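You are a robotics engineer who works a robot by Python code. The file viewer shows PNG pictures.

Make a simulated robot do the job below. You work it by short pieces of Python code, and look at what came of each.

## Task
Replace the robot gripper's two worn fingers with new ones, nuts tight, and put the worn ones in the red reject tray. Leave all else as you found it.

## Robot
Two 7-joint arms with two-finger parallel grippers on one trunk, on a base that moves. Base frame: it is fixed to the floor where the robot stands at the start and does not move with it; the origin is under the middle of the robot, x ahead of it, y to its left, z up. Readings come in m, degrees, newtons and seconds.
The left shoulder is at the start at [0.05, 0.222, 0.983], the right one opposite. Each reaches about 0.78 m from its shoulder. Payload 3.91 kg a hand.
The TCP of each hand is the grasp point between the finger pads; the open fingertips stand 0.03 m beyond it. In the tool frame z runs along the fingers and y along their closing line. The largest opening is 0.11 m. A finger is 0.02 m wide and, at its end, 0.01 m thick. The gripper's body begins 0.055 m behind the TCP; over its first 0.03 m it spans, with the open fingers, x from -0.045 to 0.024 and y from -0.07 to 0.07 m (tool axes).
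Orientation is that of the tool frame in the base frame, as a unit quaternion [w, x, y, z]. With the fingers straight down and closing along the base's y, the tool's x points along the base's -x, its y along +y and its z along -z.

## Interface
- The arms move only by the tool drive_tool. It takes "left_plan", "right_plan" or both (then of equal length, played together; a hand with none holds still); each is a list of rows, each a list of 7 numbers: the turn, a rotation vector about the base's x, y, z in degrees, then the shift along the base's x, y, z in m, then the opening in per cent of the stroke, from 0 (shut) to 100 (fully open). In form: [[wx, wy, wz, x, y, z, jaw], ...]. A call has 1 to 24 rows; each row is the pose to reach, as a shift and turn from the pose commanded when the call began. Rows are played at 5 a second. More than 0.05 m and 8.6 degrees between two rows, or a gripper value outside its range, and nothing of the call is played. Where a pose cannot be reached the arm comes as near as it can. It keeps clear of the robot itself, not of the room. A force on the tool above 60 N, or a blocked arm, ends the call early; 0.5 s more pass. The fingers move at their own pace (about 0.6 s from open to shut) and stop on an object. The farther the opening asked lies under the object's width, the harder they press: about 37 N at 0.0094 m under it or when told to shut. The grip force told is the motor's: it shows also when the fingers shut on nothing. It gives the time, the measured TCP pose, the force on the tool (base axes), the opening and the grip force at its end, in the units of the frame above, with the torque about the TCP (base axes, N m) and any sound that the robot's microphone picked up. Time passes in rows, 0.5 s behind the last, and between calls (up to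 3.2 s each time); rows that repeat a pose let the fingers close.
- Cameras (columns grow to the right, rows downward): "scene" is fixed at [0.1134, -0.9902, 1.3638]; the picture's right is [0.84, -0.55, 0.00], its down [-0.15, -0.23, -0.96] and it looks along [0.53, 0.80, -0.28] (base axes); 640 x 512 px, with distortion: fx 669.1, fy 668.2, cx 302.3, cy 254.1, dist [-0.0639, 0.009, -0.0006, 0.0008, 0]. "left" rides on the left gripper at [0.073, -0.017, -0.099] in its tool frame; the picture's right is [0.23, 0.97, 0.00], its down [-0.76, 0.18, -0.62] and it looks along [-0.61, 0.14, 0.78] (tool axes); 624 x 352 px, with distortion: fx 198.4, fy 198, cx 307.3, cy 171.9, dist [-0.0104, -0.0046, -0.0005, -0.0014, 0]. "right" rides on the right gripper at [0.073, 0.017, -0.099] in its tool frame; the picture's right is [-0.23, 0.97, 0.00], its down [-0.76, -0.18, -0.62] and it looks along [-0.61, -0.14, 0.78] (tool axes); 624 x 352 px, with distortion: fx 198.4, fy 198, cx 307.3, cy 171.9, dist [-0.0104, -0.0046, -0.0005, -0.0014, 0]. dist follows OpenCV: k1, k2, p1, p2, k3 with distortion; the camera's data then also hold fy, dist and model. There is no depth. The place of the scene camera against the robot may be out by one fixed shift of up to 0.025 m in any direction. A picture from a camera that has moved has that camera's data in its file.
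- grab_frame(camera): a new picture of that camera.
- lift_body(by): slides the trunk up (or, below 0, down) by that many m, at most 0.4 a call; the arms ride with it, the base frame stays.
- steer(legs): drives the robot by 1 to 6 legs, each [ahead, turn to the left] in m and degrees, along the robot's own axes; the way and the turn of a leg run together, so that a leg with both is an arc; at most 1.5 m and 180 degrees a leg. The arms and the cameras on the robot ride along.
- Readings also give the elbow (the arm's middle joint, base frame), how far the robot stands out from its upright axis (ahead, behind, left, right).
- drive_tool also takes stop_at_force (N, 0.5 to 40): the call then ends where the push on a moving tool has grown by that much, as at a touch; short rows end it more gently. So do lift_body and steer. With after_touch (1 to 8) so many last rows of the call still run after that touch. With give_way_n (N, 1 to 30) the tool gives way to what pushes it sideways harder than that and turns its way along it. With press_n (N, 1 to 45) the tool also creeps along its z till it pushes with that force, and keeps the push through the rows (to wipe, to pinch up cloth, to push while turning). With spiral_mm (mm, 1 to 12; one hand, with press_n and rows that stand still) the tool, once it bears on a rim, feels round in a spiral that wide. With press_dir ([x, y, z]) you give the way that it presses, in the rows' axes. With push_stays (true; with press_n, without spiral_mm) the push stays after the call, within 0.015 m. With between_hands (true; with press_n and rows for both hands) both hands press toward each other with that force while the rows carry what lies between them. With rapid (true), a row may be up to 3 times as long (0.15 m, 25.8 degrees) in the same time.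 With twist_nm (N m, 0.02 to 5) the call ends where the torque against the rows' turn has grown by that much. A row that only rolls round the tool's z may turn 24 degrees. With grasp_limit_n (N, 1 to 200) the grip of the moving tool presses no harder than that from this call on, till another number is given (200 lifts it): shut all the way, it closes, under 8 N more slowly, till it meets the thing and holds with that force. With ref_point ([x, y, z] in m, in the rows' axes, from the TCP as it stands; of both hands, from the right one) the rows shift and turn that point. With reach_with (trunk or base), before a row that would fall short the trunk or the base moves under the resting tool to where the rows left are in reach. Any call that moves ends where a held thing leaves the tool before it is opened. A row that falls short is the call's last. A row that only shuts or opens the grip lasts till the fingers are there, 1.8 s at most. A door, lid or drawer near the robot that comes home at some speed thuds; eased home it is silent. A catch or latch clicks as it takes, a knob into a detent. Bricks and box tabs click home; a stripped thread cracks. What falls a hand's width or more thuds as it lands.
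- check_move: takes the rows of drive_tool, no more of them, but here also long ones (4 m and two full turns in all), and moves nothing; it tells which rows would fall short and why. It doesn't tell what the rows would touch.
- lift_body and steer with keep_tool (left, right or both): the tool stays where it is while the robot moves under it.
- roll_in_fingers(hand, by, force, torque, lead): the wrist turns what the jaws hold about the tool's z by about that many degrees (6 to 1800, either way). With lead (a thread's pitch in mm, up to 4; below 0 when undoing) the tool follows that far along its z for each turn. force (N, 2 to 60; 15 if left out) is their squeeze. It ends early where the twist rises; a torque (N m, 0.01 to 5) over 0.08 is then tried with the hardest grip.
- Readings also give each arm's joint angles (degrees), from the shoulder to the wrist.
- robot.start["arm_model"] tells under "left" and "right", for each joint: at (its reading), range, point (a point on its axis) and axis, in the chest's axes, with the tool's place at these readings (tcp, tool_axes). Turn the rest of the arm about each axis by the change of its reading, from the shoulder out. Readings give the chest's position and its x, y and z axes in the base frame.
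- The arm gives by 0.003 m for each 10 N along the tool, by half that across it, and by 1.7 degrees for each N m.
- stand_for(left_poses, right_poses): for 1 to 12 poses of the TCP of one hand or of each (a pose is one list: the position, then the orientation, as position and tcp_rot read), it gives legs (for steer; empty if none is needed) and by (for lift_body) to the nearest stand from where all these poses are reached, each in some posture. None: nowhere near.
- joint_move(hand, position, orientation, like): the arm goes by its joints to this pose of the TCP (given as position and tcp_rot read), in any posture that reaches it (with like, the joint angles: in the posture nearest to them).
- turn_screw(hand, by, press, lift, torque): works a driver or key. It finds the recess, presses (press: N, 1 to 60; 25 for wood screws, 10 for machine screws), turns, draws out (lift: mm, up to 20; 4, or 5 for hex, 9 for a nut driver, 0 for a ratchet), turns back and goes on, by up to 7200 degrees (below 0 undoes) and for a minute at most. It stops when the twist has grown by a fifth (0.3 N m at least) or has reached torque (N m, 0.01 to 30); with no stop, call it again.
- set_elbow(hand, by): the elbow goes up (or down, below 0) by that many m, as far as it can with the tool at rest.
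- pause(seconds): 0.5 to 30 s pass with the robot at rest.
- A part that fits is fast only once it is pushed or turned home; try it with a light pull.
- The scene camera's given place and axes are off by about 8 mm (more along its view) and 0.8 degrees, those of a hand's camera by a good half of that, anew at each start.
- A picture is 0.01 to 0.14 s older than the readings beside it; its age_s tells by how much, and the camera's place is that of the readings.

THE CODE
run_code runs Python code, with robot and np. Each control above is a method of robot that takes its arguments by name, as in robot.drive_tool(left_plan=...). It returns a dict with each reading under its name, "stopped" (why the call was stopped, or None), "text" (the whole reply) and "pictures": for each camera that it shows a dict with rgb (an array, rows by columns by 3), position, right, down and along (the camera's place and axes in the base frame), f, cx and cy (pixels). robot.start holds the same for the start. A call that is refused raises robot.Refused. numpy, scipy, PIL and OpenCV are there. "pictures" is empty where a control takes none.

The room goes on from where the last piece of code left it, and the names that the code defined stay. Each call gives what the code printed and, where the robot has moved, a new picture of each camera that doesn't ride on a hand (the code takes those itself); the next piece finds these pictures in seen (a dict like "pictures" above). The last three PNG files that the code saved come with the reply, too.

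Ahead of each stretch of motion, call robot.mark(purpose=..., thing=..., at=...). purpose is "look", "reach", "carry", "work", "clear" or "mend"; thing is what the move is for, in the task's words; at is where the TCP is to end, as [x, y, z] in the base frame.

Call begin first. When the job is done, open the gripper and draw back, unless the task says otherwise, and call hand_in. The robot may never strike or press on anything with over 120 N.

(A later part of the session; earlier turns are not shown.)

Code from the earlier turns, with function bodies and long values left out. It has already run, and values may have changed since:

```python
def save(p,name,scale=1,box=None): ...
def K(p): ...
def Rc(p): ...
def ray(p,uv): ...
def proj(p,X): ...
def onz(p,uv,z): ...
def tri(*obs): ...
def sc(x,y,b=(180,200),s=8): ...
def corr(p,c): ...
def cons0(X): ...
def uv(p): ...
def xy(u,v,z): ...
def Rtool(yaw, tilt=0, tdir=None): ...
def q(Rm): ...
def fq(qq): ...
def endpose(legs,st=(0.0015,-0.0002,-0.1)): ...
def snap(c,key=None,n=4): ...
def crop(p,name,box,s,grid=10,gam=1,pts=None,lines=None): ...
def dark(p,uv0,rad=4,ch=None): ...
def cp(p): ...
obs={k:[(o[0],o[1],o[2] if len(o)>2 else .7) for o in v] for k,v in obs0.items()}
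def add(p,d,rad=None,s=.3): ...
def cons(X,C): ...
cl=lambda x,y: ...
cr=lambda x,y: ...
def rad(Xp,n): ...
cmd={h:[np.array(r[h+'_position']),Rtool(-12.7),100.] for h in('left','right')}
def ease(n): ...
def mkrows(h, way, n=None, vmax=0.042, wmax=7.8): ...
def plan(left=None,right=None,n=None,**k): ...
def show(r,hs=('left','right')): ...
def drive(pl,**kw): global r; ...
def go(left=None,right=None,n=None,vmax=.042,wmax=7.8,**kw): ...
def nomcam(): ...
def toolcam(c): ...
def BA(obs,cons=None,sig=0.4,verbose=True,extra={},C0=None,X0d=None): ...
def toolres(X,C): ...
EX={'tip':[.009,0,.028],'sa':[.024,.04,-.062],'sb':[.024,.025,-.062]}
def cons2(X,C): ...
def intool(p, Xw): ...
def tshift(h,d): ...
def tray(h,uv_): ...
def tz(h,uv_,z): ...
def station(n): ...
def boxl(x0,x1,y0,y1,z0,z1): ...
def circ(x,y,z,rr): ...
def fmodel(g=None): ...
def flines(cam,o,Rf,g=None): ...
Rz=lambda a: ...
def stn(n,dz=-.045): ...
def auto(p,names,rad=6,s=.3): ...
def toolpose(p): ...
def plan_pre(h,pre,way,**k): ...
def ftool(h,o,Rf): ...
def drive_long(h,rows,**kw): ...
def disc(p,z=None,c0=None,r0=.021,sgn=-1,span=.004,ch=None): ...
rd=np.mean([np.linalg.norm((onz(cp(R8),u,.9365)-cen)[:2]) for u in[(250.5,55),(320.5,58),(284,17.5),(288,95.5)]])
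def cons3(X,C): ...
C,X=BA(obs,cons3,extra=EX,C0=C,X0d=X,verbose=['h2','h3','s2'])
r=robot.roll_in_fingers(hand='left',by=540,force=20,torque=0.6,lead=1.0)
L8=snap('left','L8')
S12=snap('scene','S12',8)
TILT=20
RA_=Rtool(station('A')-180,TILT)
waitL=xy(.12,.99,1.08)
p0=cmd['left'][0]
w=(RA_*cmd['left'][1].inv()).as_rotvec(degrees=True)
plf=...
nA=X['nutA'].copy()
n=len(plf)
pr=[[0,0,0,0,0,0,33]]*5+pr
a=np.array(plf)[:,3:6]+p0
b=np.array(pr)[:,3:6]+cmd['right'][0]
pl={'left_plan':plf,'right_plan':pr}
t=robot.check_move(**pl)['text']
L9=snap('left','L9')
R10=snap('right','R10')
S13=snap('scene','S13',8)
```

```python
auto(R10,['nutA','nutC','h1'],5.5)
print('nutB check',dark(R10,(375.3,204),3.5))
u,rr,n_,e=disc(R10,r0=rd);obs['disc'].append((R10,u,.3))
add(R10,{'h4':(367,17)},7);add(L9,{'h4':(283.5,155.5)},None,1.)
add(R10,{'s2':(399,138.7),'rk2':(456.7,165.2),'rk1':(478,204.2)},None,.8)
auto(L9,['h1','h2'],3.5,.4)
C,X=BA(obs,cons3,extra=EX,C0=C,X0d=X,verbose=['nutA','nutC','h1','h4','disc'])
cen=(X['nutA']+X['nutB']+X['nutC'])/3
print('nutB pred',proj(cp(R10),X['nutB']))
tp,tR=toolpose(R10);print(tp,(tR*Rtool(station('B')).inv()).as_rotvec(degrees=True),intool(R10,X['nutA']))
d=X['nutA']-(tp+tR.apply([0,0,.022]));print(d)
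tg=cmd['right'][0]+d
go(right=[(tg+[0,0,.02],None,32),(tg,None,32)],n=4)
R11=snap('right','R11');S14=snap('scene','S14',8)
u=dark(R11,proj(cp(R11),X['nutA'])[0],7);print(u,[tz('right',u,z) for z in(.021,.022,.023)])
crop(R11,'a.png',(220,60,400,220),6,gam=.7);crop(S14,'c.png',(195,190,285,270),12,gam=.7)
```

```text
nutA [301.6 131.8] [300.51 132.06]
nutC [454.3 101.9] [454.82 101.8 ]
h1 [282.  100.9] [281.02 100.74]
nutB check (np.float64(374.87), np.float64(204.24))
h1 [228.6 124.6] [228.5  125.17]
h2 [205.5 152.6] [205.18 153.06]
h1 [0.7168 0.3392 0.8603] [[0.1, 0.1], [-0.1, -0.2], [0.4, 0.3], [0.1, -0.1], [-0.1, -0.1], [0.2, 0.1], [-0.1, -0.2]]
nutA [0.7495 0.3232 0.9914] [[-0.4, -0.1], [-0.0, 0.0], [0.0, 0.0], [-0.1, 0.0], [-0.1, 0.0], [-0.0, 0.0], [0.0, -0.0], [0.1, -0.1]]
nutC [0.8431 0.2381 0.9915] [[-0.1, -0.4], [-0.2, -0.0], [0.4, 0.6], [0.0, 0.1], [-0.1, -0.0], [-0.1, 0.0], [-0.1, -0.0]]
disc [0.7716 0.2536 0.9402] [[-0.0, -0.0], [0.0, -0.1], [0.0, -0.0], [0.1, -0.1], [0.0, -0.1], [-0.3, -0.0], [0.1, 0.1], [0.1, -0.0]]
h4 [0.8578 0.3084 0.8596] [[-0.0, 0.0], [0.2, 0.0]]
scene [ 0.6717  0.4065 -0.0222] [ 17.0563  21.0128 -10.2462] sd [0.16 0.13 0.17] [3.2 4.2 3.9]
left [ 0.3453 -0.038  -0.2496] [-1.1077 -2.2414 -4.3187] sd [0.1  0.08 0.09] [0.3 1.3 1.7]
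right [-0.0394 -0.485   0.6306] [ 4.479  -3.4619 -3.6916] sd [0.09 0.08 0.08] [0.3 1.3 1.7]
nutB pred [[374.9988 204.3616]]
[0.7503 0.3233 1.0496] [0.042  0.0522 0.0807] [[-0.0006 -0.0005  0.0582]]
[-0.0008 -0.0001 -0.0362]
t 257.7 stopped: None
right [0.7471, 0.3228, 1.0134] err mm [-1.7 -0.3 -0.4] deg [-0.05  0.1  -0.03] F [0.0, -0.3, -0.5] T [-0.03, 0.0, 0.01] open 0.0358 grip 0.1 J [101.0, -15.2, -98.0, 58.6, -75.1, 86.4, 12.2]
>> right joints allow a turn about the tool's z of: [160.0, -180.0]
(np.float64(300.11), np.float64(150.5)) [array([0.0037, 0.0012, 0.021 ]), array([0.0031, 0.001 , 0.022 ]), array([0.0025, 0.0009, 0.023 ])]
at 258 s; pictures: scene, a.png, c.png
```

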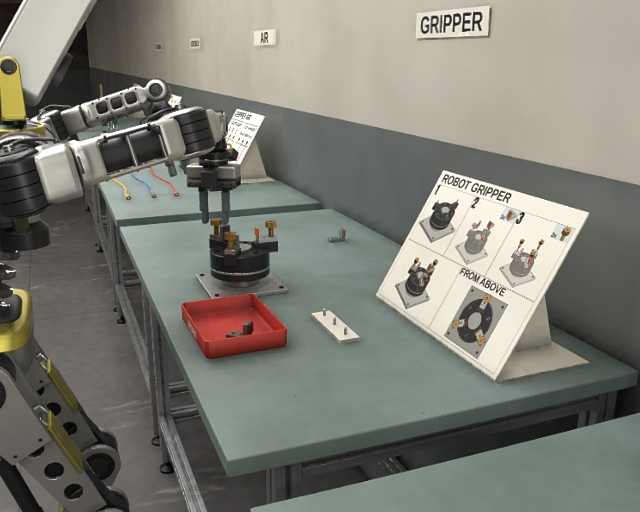

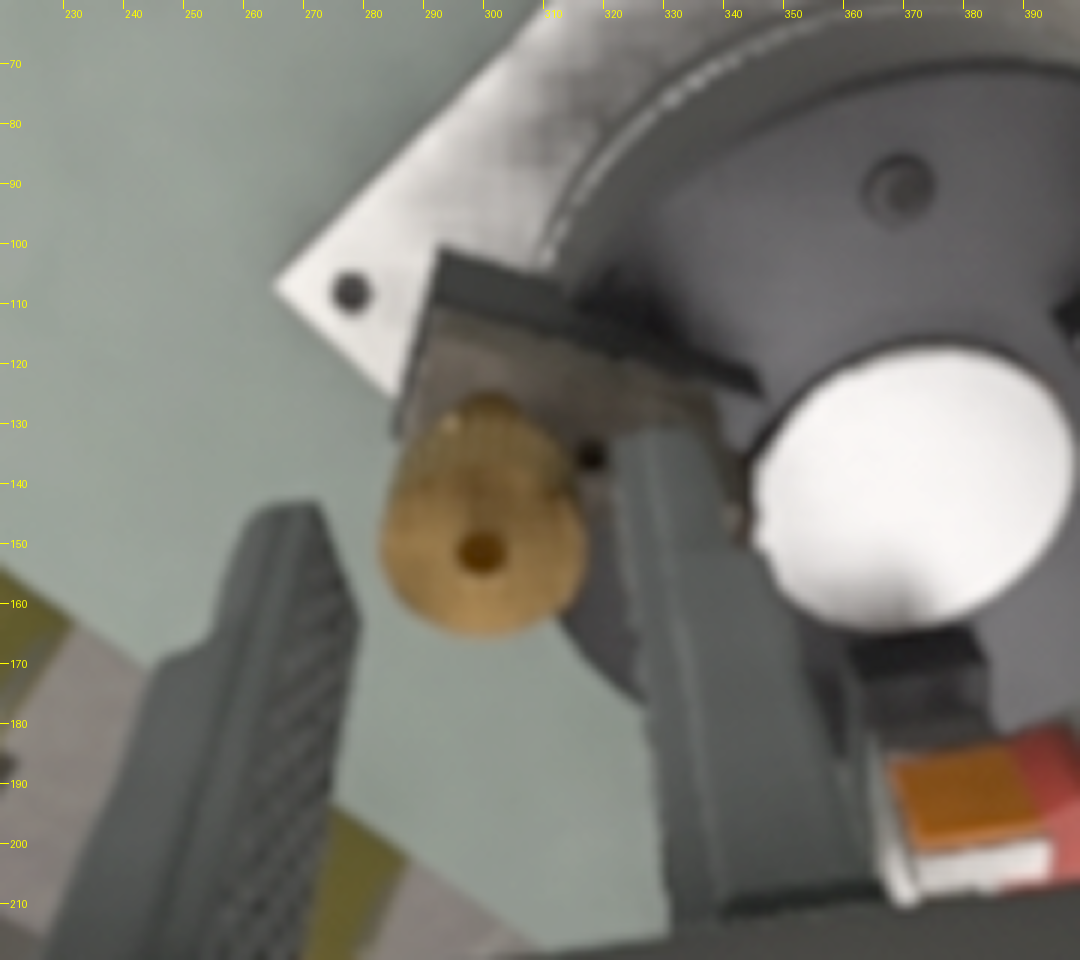

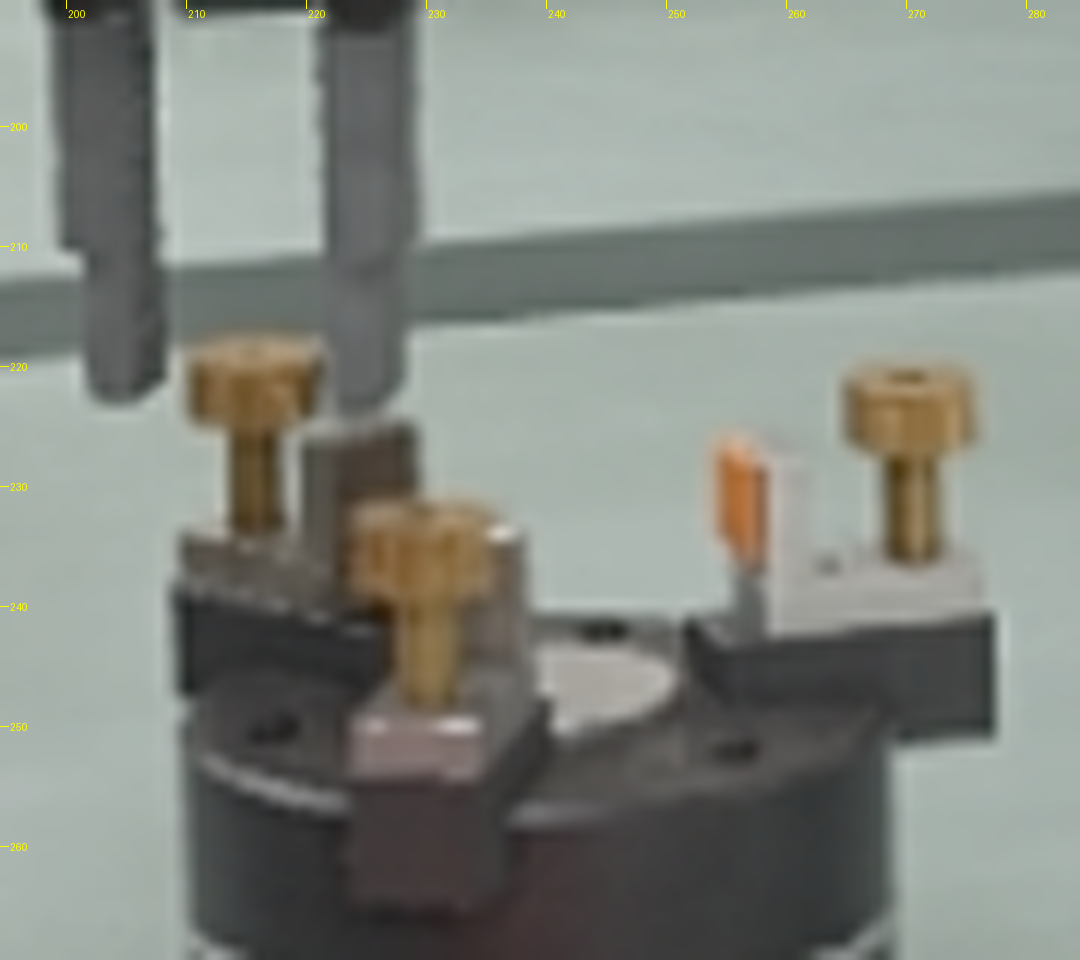

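```python
add(R11,{'nutA':(299.8,151.5)},None,.35);auto(R11,['h1','nutC'],6.5);auto(R11,['h4'],7)
u,rr,n_,e=disc(R11,r0=rd);obs['disc'].append((R11,u,.3))
C,X=BA(obs,cons3,extra=EX,C0=C,X0d=X,verbose=['nutA','nutC','h1','h4','disc'])
tp,tR=toolpose(R11);print(intool(R11,X['nutA']))
d=X['nutA']-(tp+tR.apply([0,0,.022]));print(d)
drive({'right_plan':[[0,0,0,d[0],d[1],0,29]]})
R12=snap('right','R12');u=dark(R12,(300,153),5.5);print(u,[tz('right',u,z) for z in(.021,.022,.023)])
crop(R12,'a.png',(260,110,340,190),10,gam=.7)
```

```text
h1 [278.5 107.4] [278.18 108.43]
nutC [489.1 115.9] [488.89 117.34]
h4 [376.4  12.7] [376.07  14.1 ]
h1 [0.7167 0.3392 0.8604] [[0.1, 0.1], [-0.1, -0.2], [0.4, 0.3], [0.1, -0.2], [-0.1, -0.1], [0.2, 0.1], [-0.1, -0.1], [0.2, -0.1]]
nutA [0.7495 0.3231 0.9914] [[-0.3, -0.1], [-0.1, 0.0], [0.0, 0.0], [-0.1, 0.0], [-0.1, 0.0], [-0.0, 0.0], [0.0, -0.0], [0.1, -0.1], [-0.1, 0.2]]
nutC [0.8431 0.238  0.9916] [[-0.1, -0.4], [-0.2, -0.0], [0.4, 0.6], [0.0, 0.1], [-0.1, 0.0], [-0.1, 0.1], [-0.1, -0.0], [-0.1, -0.0]]
disc [0.7715 0.2536 0.9403] [[-0.0, -0.1], [0.0, -0.1], [0.0, -0.0], [0.1, -0.1], [0.0, -0.1], [-0.3, -0.0], [0.1, 0.1], [0.1, -0.0], [0.1, -0.1]]
h4 [0.8577 0.3083 0.8594] [[-0.0, 0.0], [0.2, -0.0], [0.0, -0.0]]
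scene [ 0.6682  0.41   -0.0239] [ 17.0812  21.0539 -10.1082] sd [0.16 0.13 0.17] [3.2 4.2 3.9]
left [ 0.344  -0.0356 -0.248 ] [-1.0997 -2.2647 -4.2877] sd [0.1  0.08 0.09] [0.3 1.3 1.7]
right [-0.056  -0.4992  0.6281] [ 4.4402 -3.4654 -3.6439] sd [0.09 0.08 0.08] [0.3 1.3 1.7]
[[0.0021 0.0005 0.0222]]
[ 0.0017  0.0012 -0.0002]
t 258.4 stopped: None
right [0.7496, 0.3239, 1.0136] err mm [-1.  -0.4 -0.2] deg [-0.05  0.1  -0.03] F [0.8, -0.6, 0.2] T [-0.02, -0.01, 0.02] open 0.0316 grip 0.1 J [100.9, -15.8, -98.0, 57.4, -75.1, 86.6, 11.7]
>> right joints allow a turn about the tool's z of: [160.0, -180.0]
(np.float64(300.65), np.float64(154.49)) [array([0.0003, 0.0008, 0.021 ]), array([-0.0003,  0.0006,  0.022 ]), array([-0.001 ,  0.0004,  0.023 ])]
at 258 s; pictures: scene, a.png
```

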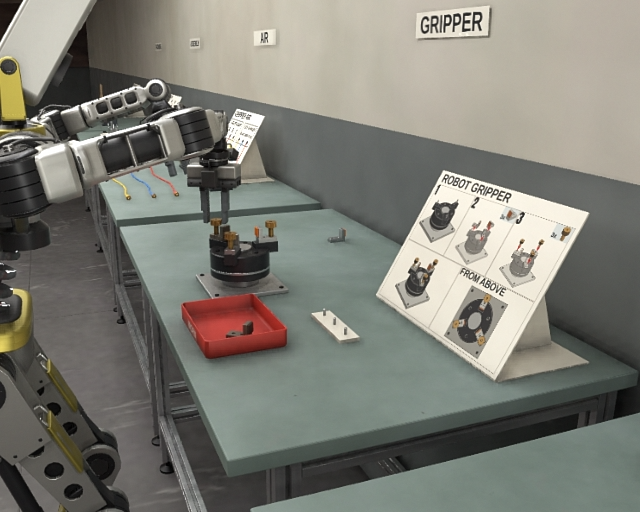

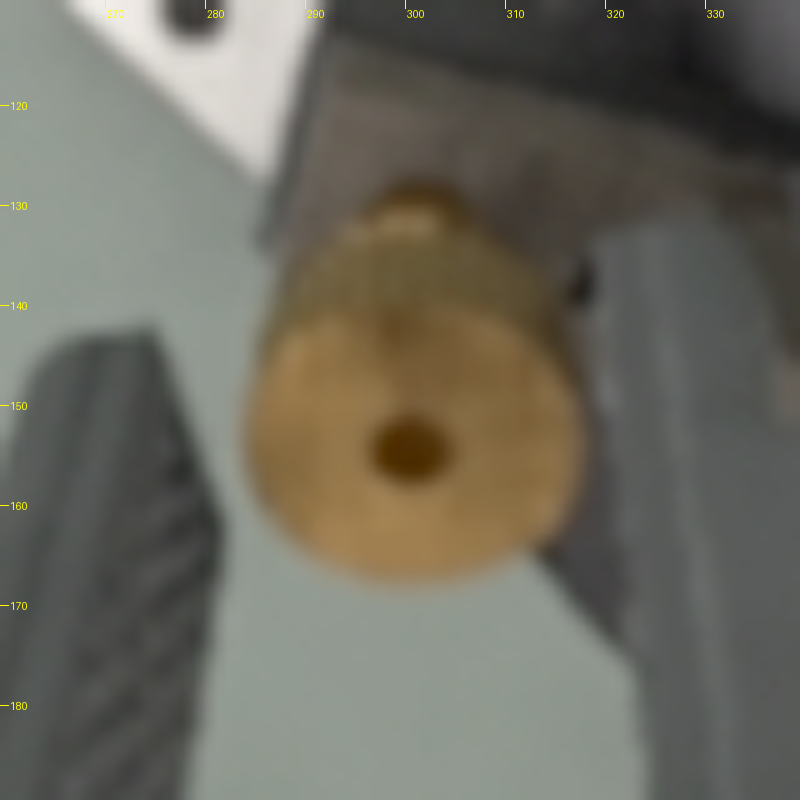

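```python
robot.mark(purpose='work',thing="nut of the second worn finger",at=list(cmd['right'][0]+[0,0,.009]))
r=robot.roll_in_fingers(hand='right',by=-1800,force=22,torque=1.2,lead=-1.0)
print(r['text'])
R13=snap('right','R13');S15=snap('scene','S15',8)
crop(R13,'a.png',(220,60,400,220),6,gam=.7);crop(S15,'c.png',(195,190,285,270),12,gam=.7)
```

```text
t: 327.8
left_position: [0.7772, 0.5965, 1.0813]
left_tcp_rot: [0.14, 0.581, 0.796, -0.102]
left_ft_force: [-0.2, -0.2, 0.0]
left_mean force: [-0.06, 0.3, 0.1]
left_ft_torque: [0.01, 0.01, 0.02]
left_opening: 0.0373
left_gripper_force: 0.1
left_joint angles: [89.6, 84.8, -71.9, 97.6, 106.7, -93.4, -43.7]
left_elbow: [0.5004, 0.7584, 1.1713]
right_position: [0.75, 0.3244, 1.0158]
right_tcp_rot: [0.004, -0.24, 0.971, -0.006]
right_ft_force: [0.4, -0.5, 0.2]
right_mean force: [0.04, 0.01, -0.03]
right_ft_torque: [0.02, -0.01, 0.01]
right_opening: 0.0379
right_gripper_force: 0.1
right_joint angles: [95.9, -15.5, -89.7, 58.0, -85.4, 92.2, -146.9]
right_elbow: [0.5902, 0.0819, 1.1938]
trunk travel left (down, up): [-0.407, 0.075]
robot x, y, heading: [0.2927, 0.2781, -12.8]
stands out: [0.487, 0.293, 0.571, 0.293]
chest position: [0.2951, 0.2772, 1.1658]
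chest axes: [[0.9757, -0.2193, 0.0], [0.2193, 0.9757, 0.0], [0.0, 0.0, 1.0]]
fingers rolled: -1060.0
strokes: 7
at 328 s; pictures: scene, a.png, c.png
```

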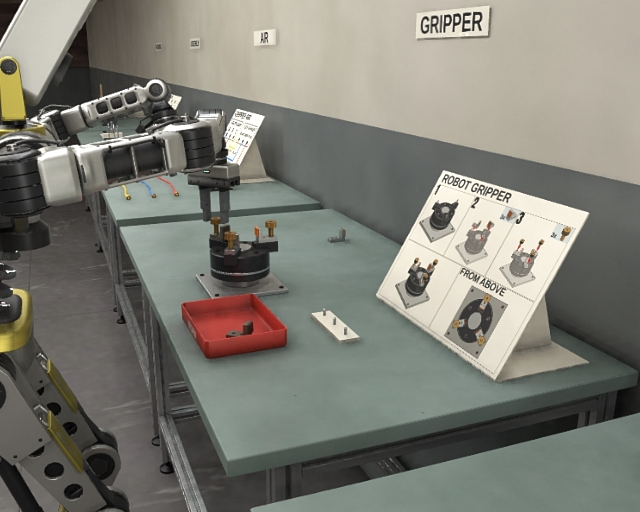

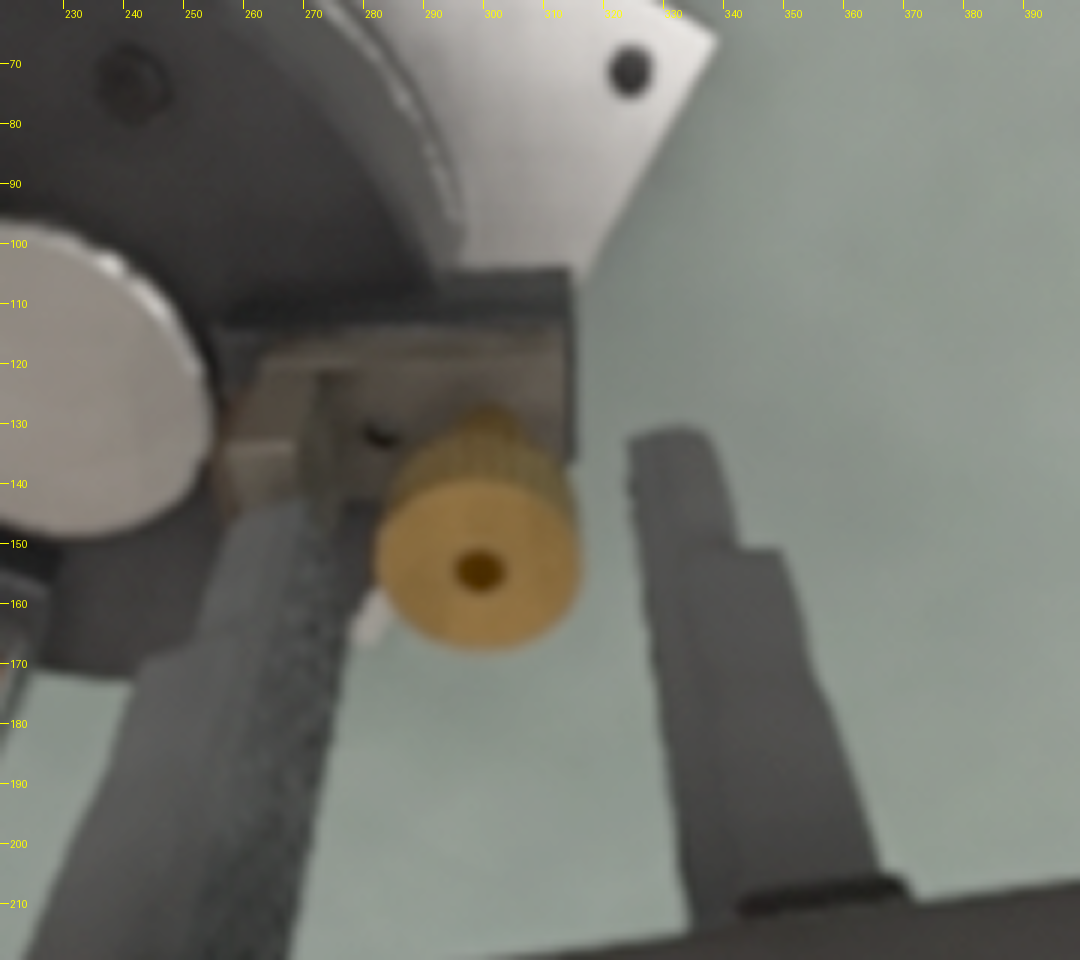

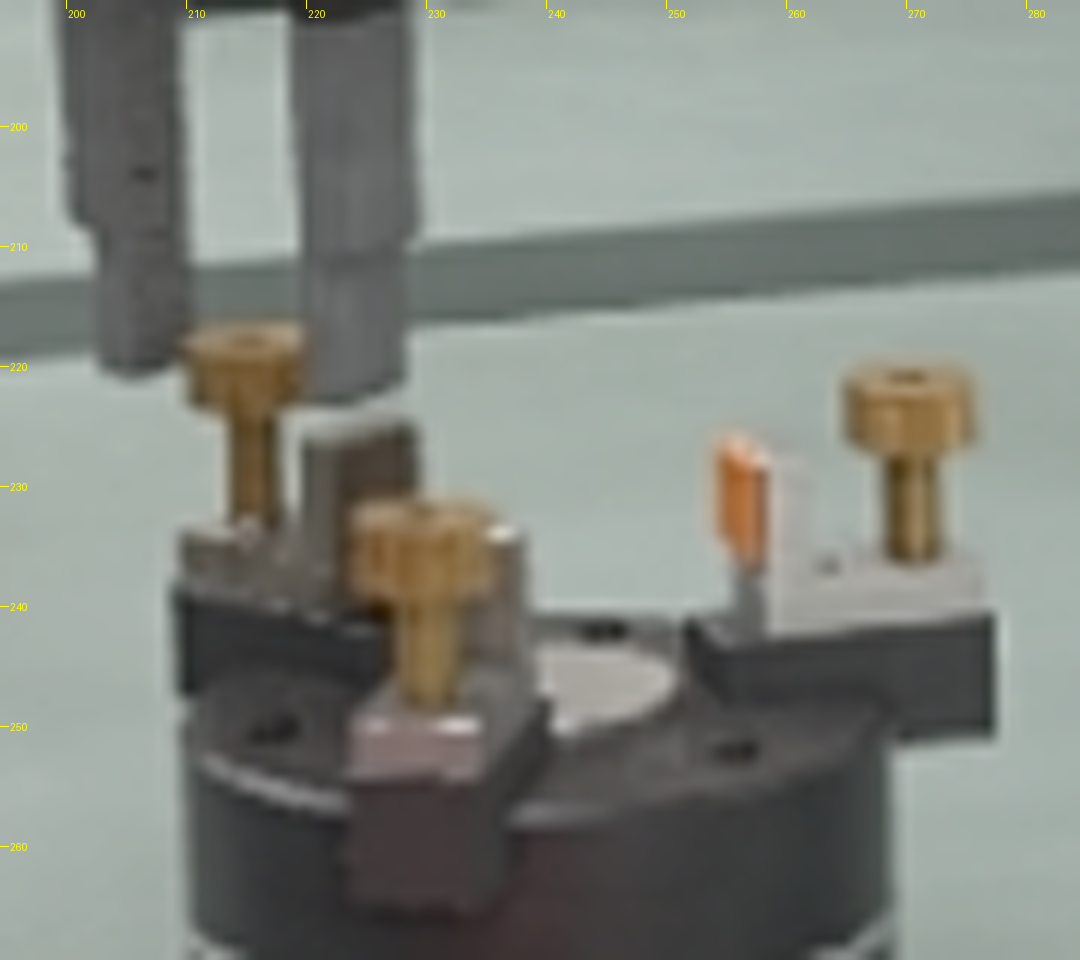

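```python
r=robot.roll_in_fingers(hand='right',by=-900,force=20,lead=-1.0)
print(r['text'])
R14=snap('right','R14');S16=snap('scene','S16',8)
crop(R14,'a.png',(220,60,400,220),6,gam=.7);crop(S16,'c.png',(195,190,285,270),12,gam=.7);save(R14,'r.png',2)
```

```text
t: 368.0
left_position: [0.7772, 0.5965, 1.0813]
left_tcp_rot: [0.14, 0.581, 0.796, -0.102]
left_ft_force: [0.0, 0.4, 0.1]
left_ft_torque: [0.01, 0.0, 0.0]
left_opening: 0.0373
left_gripper_force: 0.1
left_joint angles: [89.6, 84.8, -71.9, 97.6, 106.7, -93.4, -43.7]
left_elbow: [0.5004, 0.7584, 1.1713]
right_position: [0.749, 0.3243, 1.0208]
right_tcp_rot: [0.006, -0.24, 0.971, -0.002]
right_ft_force: [0.2, -0.5, -0.5]
right_ft_torque: [0.0, -0.02, 0.02]
right_opening: 0.0242
right_gripper_force: 16.6
right_joint angles: [96.3, -15.2, -89.1, 58.1, -85.1, 92.4, -147.0]
right_elbow: [0.5905, 0.0818, 1.1956]
trunk travel left (down, up): [-0.408, 0.075]
robot x, y, heading: [0.2927, 0.2781, -12.8]
stands out: [0.487, 0.293, 0.571, 0.293]
chest position: [0.2951, 0.2772, 1.1658]
chest axes: [[0.9757, -0.2193, -0.0001], [0.2193, 0.9757, 0.0], [0.0001, 0.0, 1.0]]
fingers rolled: -540.0
strokes: 4
stopped: it has come off its thread and is still held
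at 368 s; pictures: scene, a.png, c.png, r.png
```

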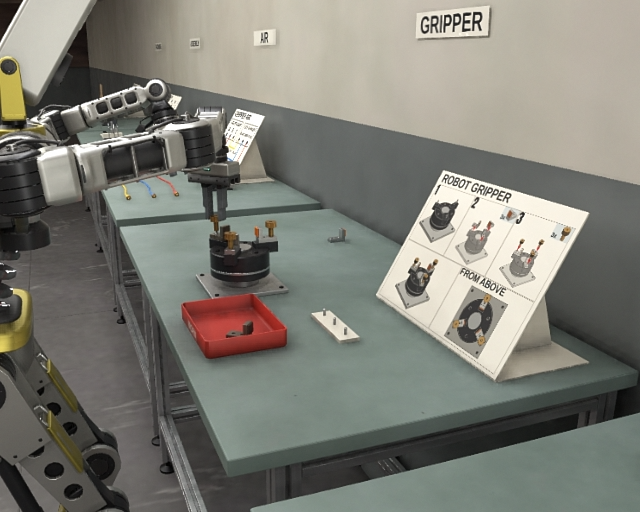

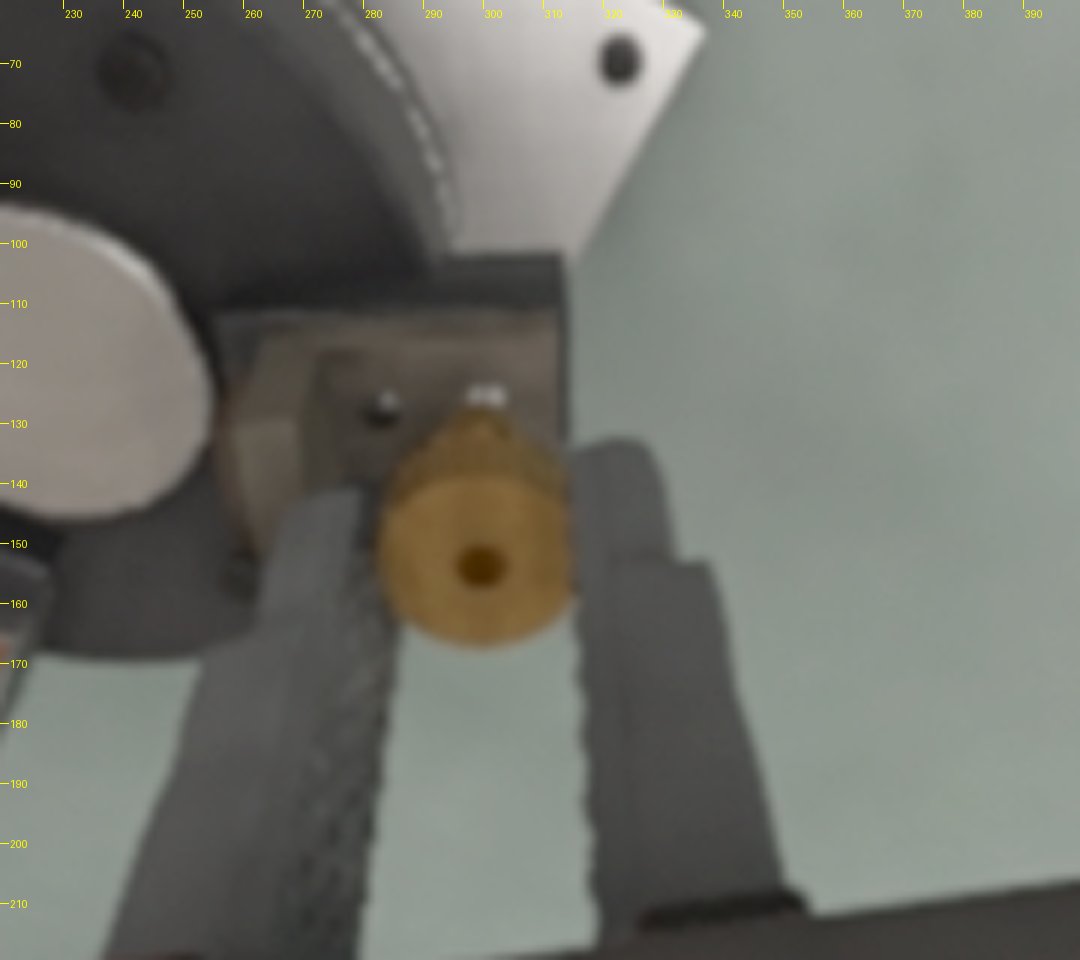

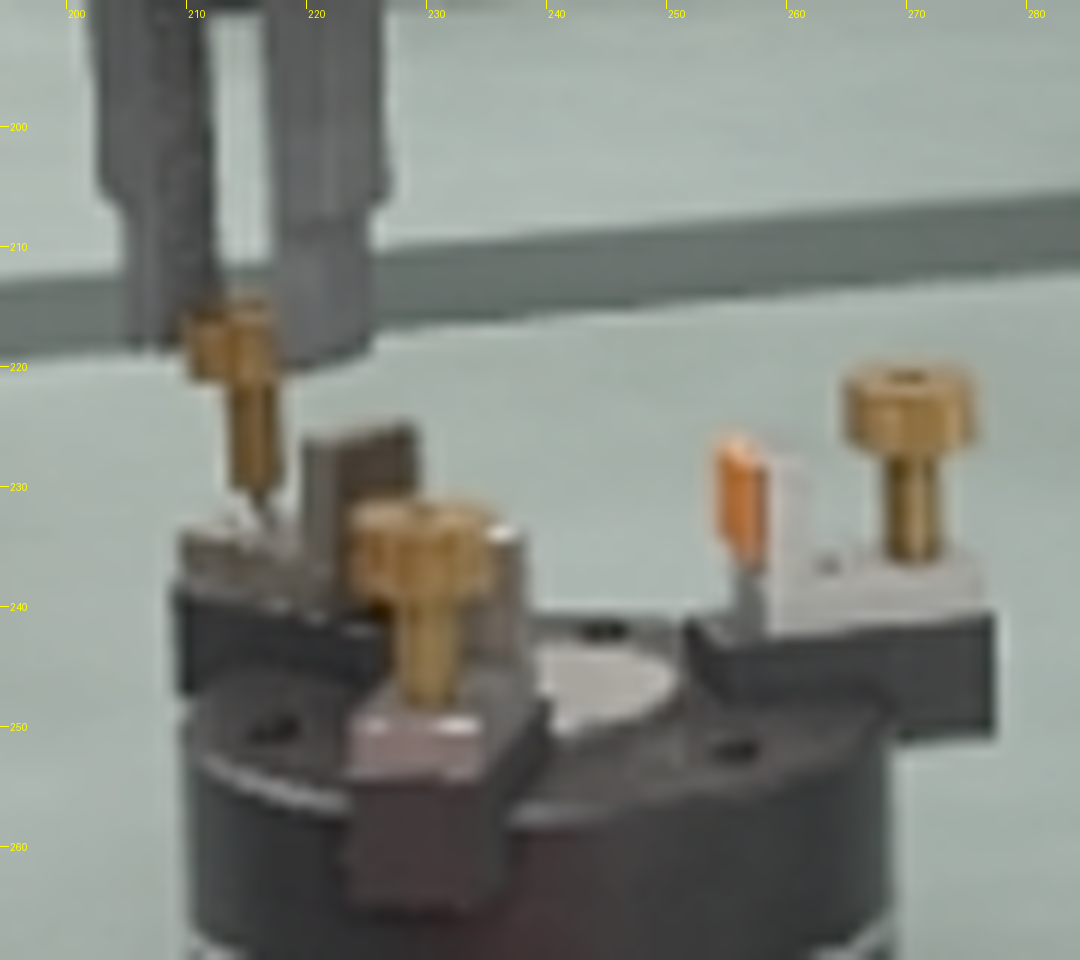

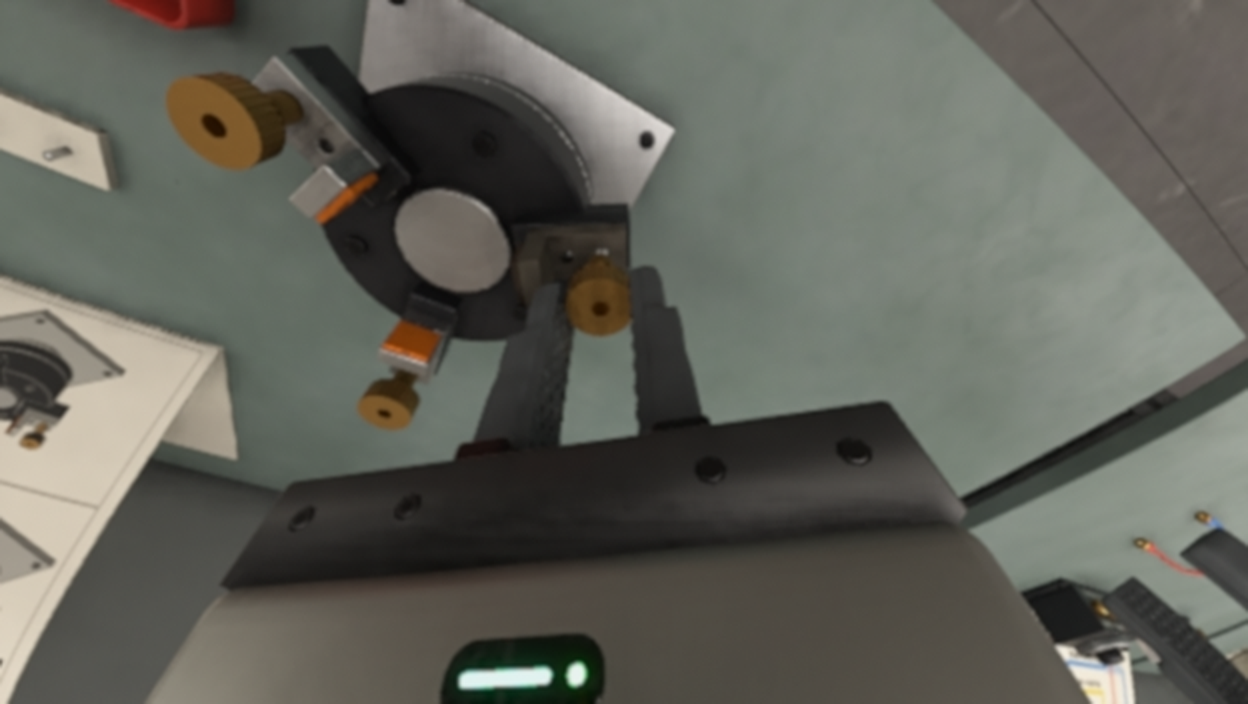

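```python
cmd['right']=[np.array(r['right_position']),fq(r['right_tcp_rot']),0.]
auto(R14,['nutB'],8);auto(R14,['nutC'],4.5);auto(R14,['h1'],7)
u,rr,n_,e=disc(R14,r0=rd);obs['disc'].append((R14,u,.3))
add(R14,{'s1':(241.5,71.7),'s2':(178,122),'rk2':(51.5,66)},None,1.)
C,X=BA(obs,cons3,extra=EX,C0=C,X0d=X,verbose=['nutA','nutB','nutC','h1','disc'])
cen=(X['nutA']+X['nutB']+X['nutC'])/3
tp14,tR14=toolpose(R14);print('nut top in tool',intool(R14,X['nutA']+[0,0,.0085]),(tR14*Rtool(27.8).inv()).as_rotvec(degrees=True))
offA=dict(p=cmd['right'][0].copy(),R=cmd['right'][1],pic=R14)
oA,RA=stn('A');GR=np.array([-.0157,0,.0342]);gA=oA+RA.apply(GR);print(oA,gA)
p0=cmd['right'][0];waitR=xy(.08,.15,1.08)
pr=plan_pre('right',[[0,0,0,0,0,.01,0],[0,0,0,0,0,.035,0]],[(p0+[-.005,-.015,.062],[0,0,-3],0),(waitR,[0,0,-70],0)])['right_plan']
n=len(pr)
plf=[[0,0,0,0,0,0,34]]*5+mkrows('left',[(gA+[-.005,.04,.08],None,34),(gA+[0,0,.046],None,34)],n=n-5).tolist()
a=np.array(plf)[:,3:6]+cmd['left'][0];b=np.array(pr)[:,3:6]+p0;print(n,np.round(np.linalg.norm((a-b)[:,:2],axis=1),3))
pl={'left_plan':plf,'right_plan':pr}
t=robot.check_move(**pl)['text'];print(t)
if t.startswith('every'):
    robot.mark(purpose='reach',thing="second worn finger",at=list(gA))
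    drive(pl)
    L10=snap('left','L10');save(L10,'l.png',2)
    crop(L10,'a.png',(260,70,360,170),10,gam=.6,lines=flines(cp(L10),*stn('A')))
```

```text
nutB [105.2  60.6] [106.59  62.51]
nutC [191.  205.3] [191.73 206.39]
h1 [322.2  68.8] [322.72  69.94]
h1 [0.7168 0.3393 0.8604] [[0.1, 0.1], [-0.1, -0.2], [0.4, 0.4], [0.1, -0.2], [-0.1, -0.1], [0.2, 0.1], [-0.1, -0.1], [0.2, -0.1], [0.0, -0.0]]
nutA [0.7496 0.3232 0.9916] [[-0.3, -0.1], [-0.0, 0.1], [0.0, 0.1], [-0.1, 0.0], [-0.1, 0.0], [-0.0, 0.0], [0.0, -0.0], [0.1, -0.1], [-0.1, 0.2]]
nutC [0.8432 0.2381 0.9918] [[-0.1, -0.4], [-0.1, 0.0], [0.4, 0.6], [0.1, 0.1], [-0.0, 0.0], [-0.1, 0.1], [-0.1, -0.0], [-0.1, -0.0], [-0.0, -0.1]]
nutB [0.7226 0.1996 0.9915] [[-0.5, -0.5], [-0.1, -0.0], [-0.0, -0.1], [-0.1, -0.0], [0.1, 0.1], [0.0, -0.0]]
disc [0.7716 0.2537 0.9403] [[-0.0, -0.1], [0.0, -0.1], [0.0, -0.0], [0.1, -0.1], [0.0, -0.1], [-0.3, -0.0], [0.1, 0.1], [0.1, -0.0], [0.1, -0.1], [-0.1, -0.0]]
scene [ 0.6631  0.4028 -0.0439] [ 16.9524  21.1703 -10.5259] sd [0.16 0.13 0.17] [3.2 4.2 3.9]
left [ 0.3408 -0.0472 -0.2596] [-1.1318 -2.2299 -4.4376] sd [0.1  0.08 0.09] [0.3 1.3 1.7]
right [-0.0847 -0.4626  0.6295] [ 4.5312 -3.4217 -3.8097] sd [0.08 0.07 0.08] [0.3 1.3 1.7]
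nut top in tool [[ 0.0005 -0.0008  0.022 ]] [-0.1275 -0.4765  0.1063]
[0.7496 0.3232 0.9466] [0.7544 0.3083 0.9808]
17 [0.274 0.274 0.285 0.325 0.366 0.393 0.407 0.421 0.436 0.45  0.465 0.48
 0.495 0.51  0.527 0.548 0.56 ]
every row is in reach
t 371.9 stopped: None
left [0.7539, 0.3093, 1.0264] err mm [-0.5  1.  -0.4] deg [0.21 0.04 0.16] F [0.3, -0.3, -0.3] T [0.0, 0.01, 0.04] open 0.0373 grip 0.1 J [87.5, 48.5, -78.9, 111.8, 90.6, -79.4, 3.8]
right [0.5521, -0.2158, 1.0815] err mm [ 0.1 -1.9  1.5] deg [0.12 0.29 0.29] F [0.3, 0.4, 0.0] T [-0.01, 0.0, 0.01] open 0.0236 grip 36.1 J [100.3, 83.6, -80.4, 106.5, -83.7, 108.9, -126.7]
>> left joints allow a turn about the tool's z of: [170.0, -160.0]
>> right joints allow a turn about the tool's z of: [290.0, -40.0]
at 372 s; pictures: scene, l.png, a.png
```

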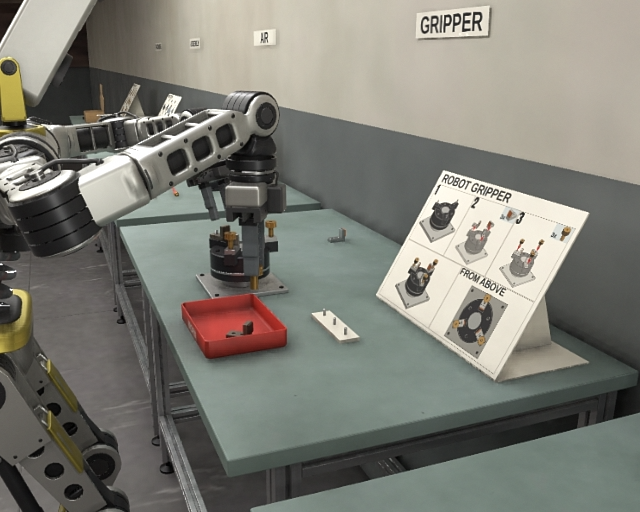

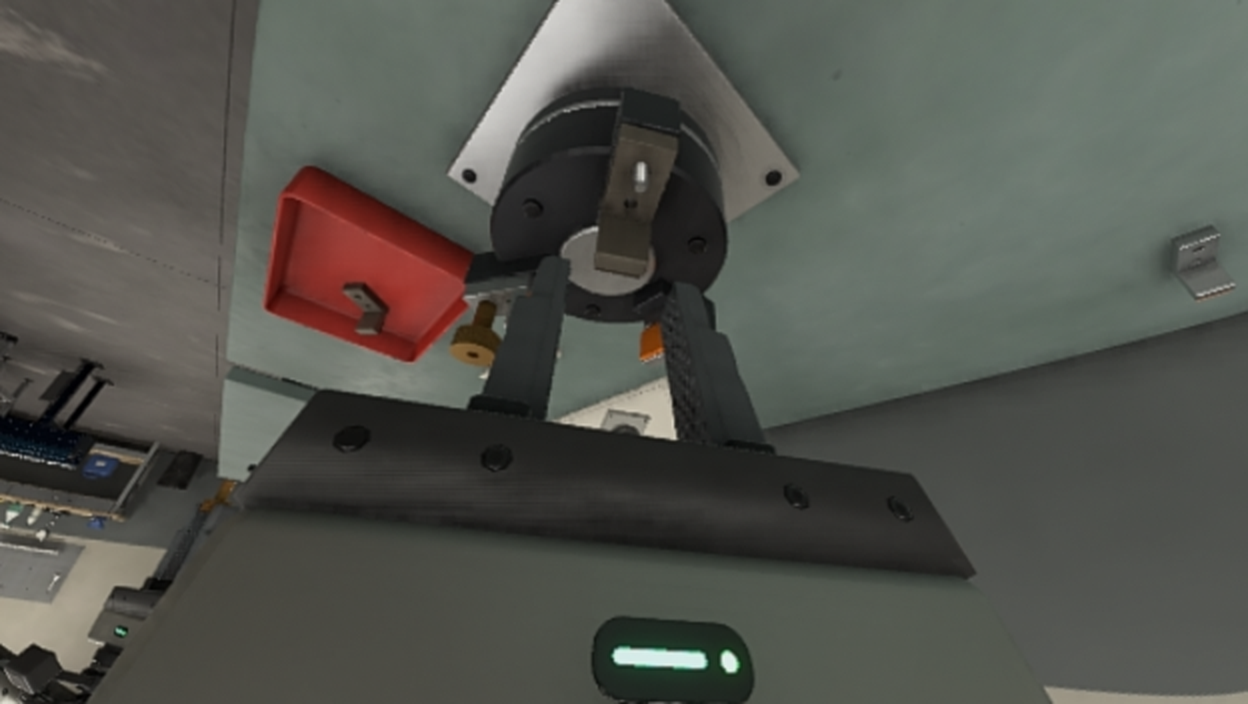

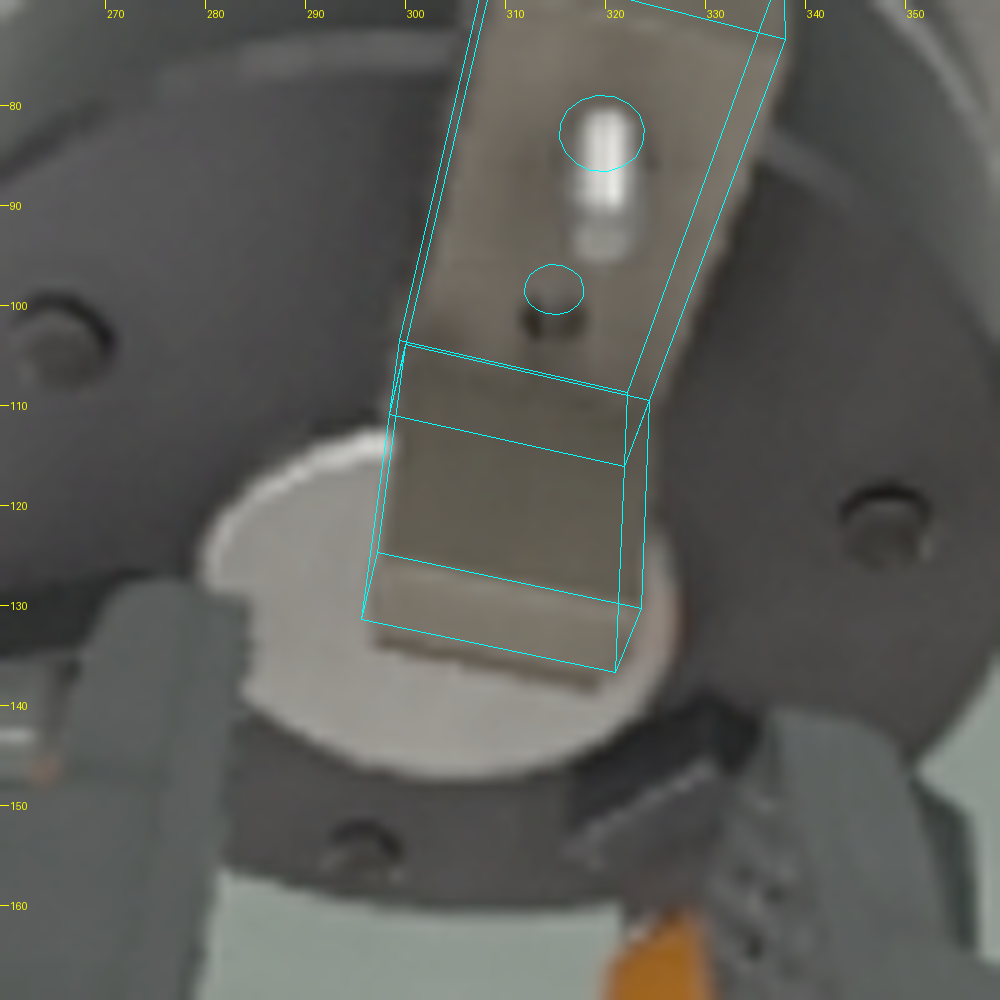

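```python
auto(L10,['h2','h4'],6);auto(L10,['nutB'],4.5,.4);auto(L10,['speck3'],4,.8)
add(L10,{'s1':(265.5,104)},None,.8)
u,rr,n_,e=disc(L10,r0=rd);print(u,rr,n_,e)
C,X=BA(obs,cons3,extra=EX,C0=C,X0d=X,verbose=['nutA','nutB','h2','h4','speck3','s1','tip','tc'])
cen=(X['nutA']+X['nutB']+X['nutC'])/3
oA,RA=stn('A',-.0455);gA=oA+RA.apply(GR);tp,tR=toolpose(L10);d=gA-tp;dw=(RA_*tR.inv()).as_rotvec(degrees=True);print(d,dw)
tg=cmd['left'][0]+d
pl=plan(left=[(tg+[0,0,.03],None,33),(tg,None,33)],n=4)
last=pl['left_plan'][-1];pl['left_plan']+=[last,last[:6]+[0],last[:6]+[0]]
if np.linalg.norm(d[:2])<.004:
    drive(pl)
    L11=snap('left','L11');S17=snap('scene','S17',8)
    crop(L11,'a.png',(265,80,355,180),11,gam=.6,lines=flines(cp(L11),oA,RA));save(L11,'l.png',2)
    crop(S17,'c.png',(195,190,285,270),12,gam=.7)
```

```text
h2 [234.3  86.5] [234.34  87.67]
h4 [385.6  87.1] [386.22  88.7 ]
nutB [236.2 175.8] [236.09 177.01]
speck3 [417.   36.3] [417.92  37.34]
(np.float64(303.1145986043169), np.float64(131.85100626348202)) 0.027606635690514848 42 0.20612126163067207
h2 [0.6862 0.1985 0.8612] [[-0.0, -0.0], [-0.1, -0.1], [0.6, 0.6], [0.0, -0.1], [0.0, 0.0], [0.0, 0.0], [-0.0, -0.0], [0.0, 0.0], [0.2, 0.0], [0.1, 0.0], [0.0, -0.1]]
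nutA [0.7496 0.3232 0.9922] [[-0.3, -0.1], [-0.0, 0.1], [0.1, 0.0], [-0.1, 0.0], [-0.1, 0.0], [-0.0, 0.0], [0.0, -0.0], [0.1, -0.1], [-0.1, 0.2]]
tc [ 0.4398 -0.3383  0.8495] [[-0.2, -0.2], [0.3, 0.5], [-0.6, 0.2], [-0.2, -0.5], [0.4, -0.1]]
nutB [0.7226 0.1996 0.9922] [[-0.5, -0.5], [-0.1, -0.0], [-0.0, -0.1], [-0.1, -0.0], [0.1, 0.1], [0.0, -0.0], [0.1, 0.0]]
s1 [0.7229 0.2642 0.9369] [[0.1, 0.1], [0.2, 0.1], [-0.3, 0.0], [1.3, -0.1], [0.2, -0.0], [0.3, -0.4], [0.4, -0.0], [0.2, -0.1], [0.3, -0.6]]
speck3 [0.8445 0.3665 0.8494] [[0.3, 0.3], [0.0, -0.1], [-0.4, 0.0]]
h4 [0.8576 0.3089 0.862 ] [[-0.1, 0.0], [0.1, 0.5], [0.0, -0.1], [-0.1, 0.0]]
tip [0.0096 0.0011 0.0292] []
scene [ 0.6512  0.4051 -0.0422] [ 17.0302  20.8037 -10.7806] sd [0.16 0.13 0.17] [3.2 4.  3.9]
left [ 0.339  -0.0389 -0.257 ] [-1.1092 -1.8868 -4.903 ] sd [0.1  0.08 0.09] [0.3 1.1 1.4]
right [-0.0841 -0.4675  0.6308] [ 4.5148 -3.0644 -4.3036] sd [0.08 0.07 0.08] [0.3 1.1 1.4]
[ 0.0009 -0.0009 -0.046 ] [-0.2306  0.0015 -0.0458]
t 373.7 stopped: None
left [0.755, 0.308, 0.98] err mm [-0.3  0.6 -0.8] deg [0.02 0.17 0.13] F [-1.8, -0.9, 0.2] T [-0.03, 0.07, -0.02] open 0.0214 grip 37.3 J [82.0, 48.7, -81.4, 111.9, 85.1, -74.4, 3.2]
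>> left_mean force: [-0.64, -0.2, 0.1]
>> right_mean force: [0.2, 0.23, -0.79]
>> left joints allow a turn about the tool's z of: [170.0, -170.0]
at 374 s; pictures: scene, a.png, l.png, c.png
```

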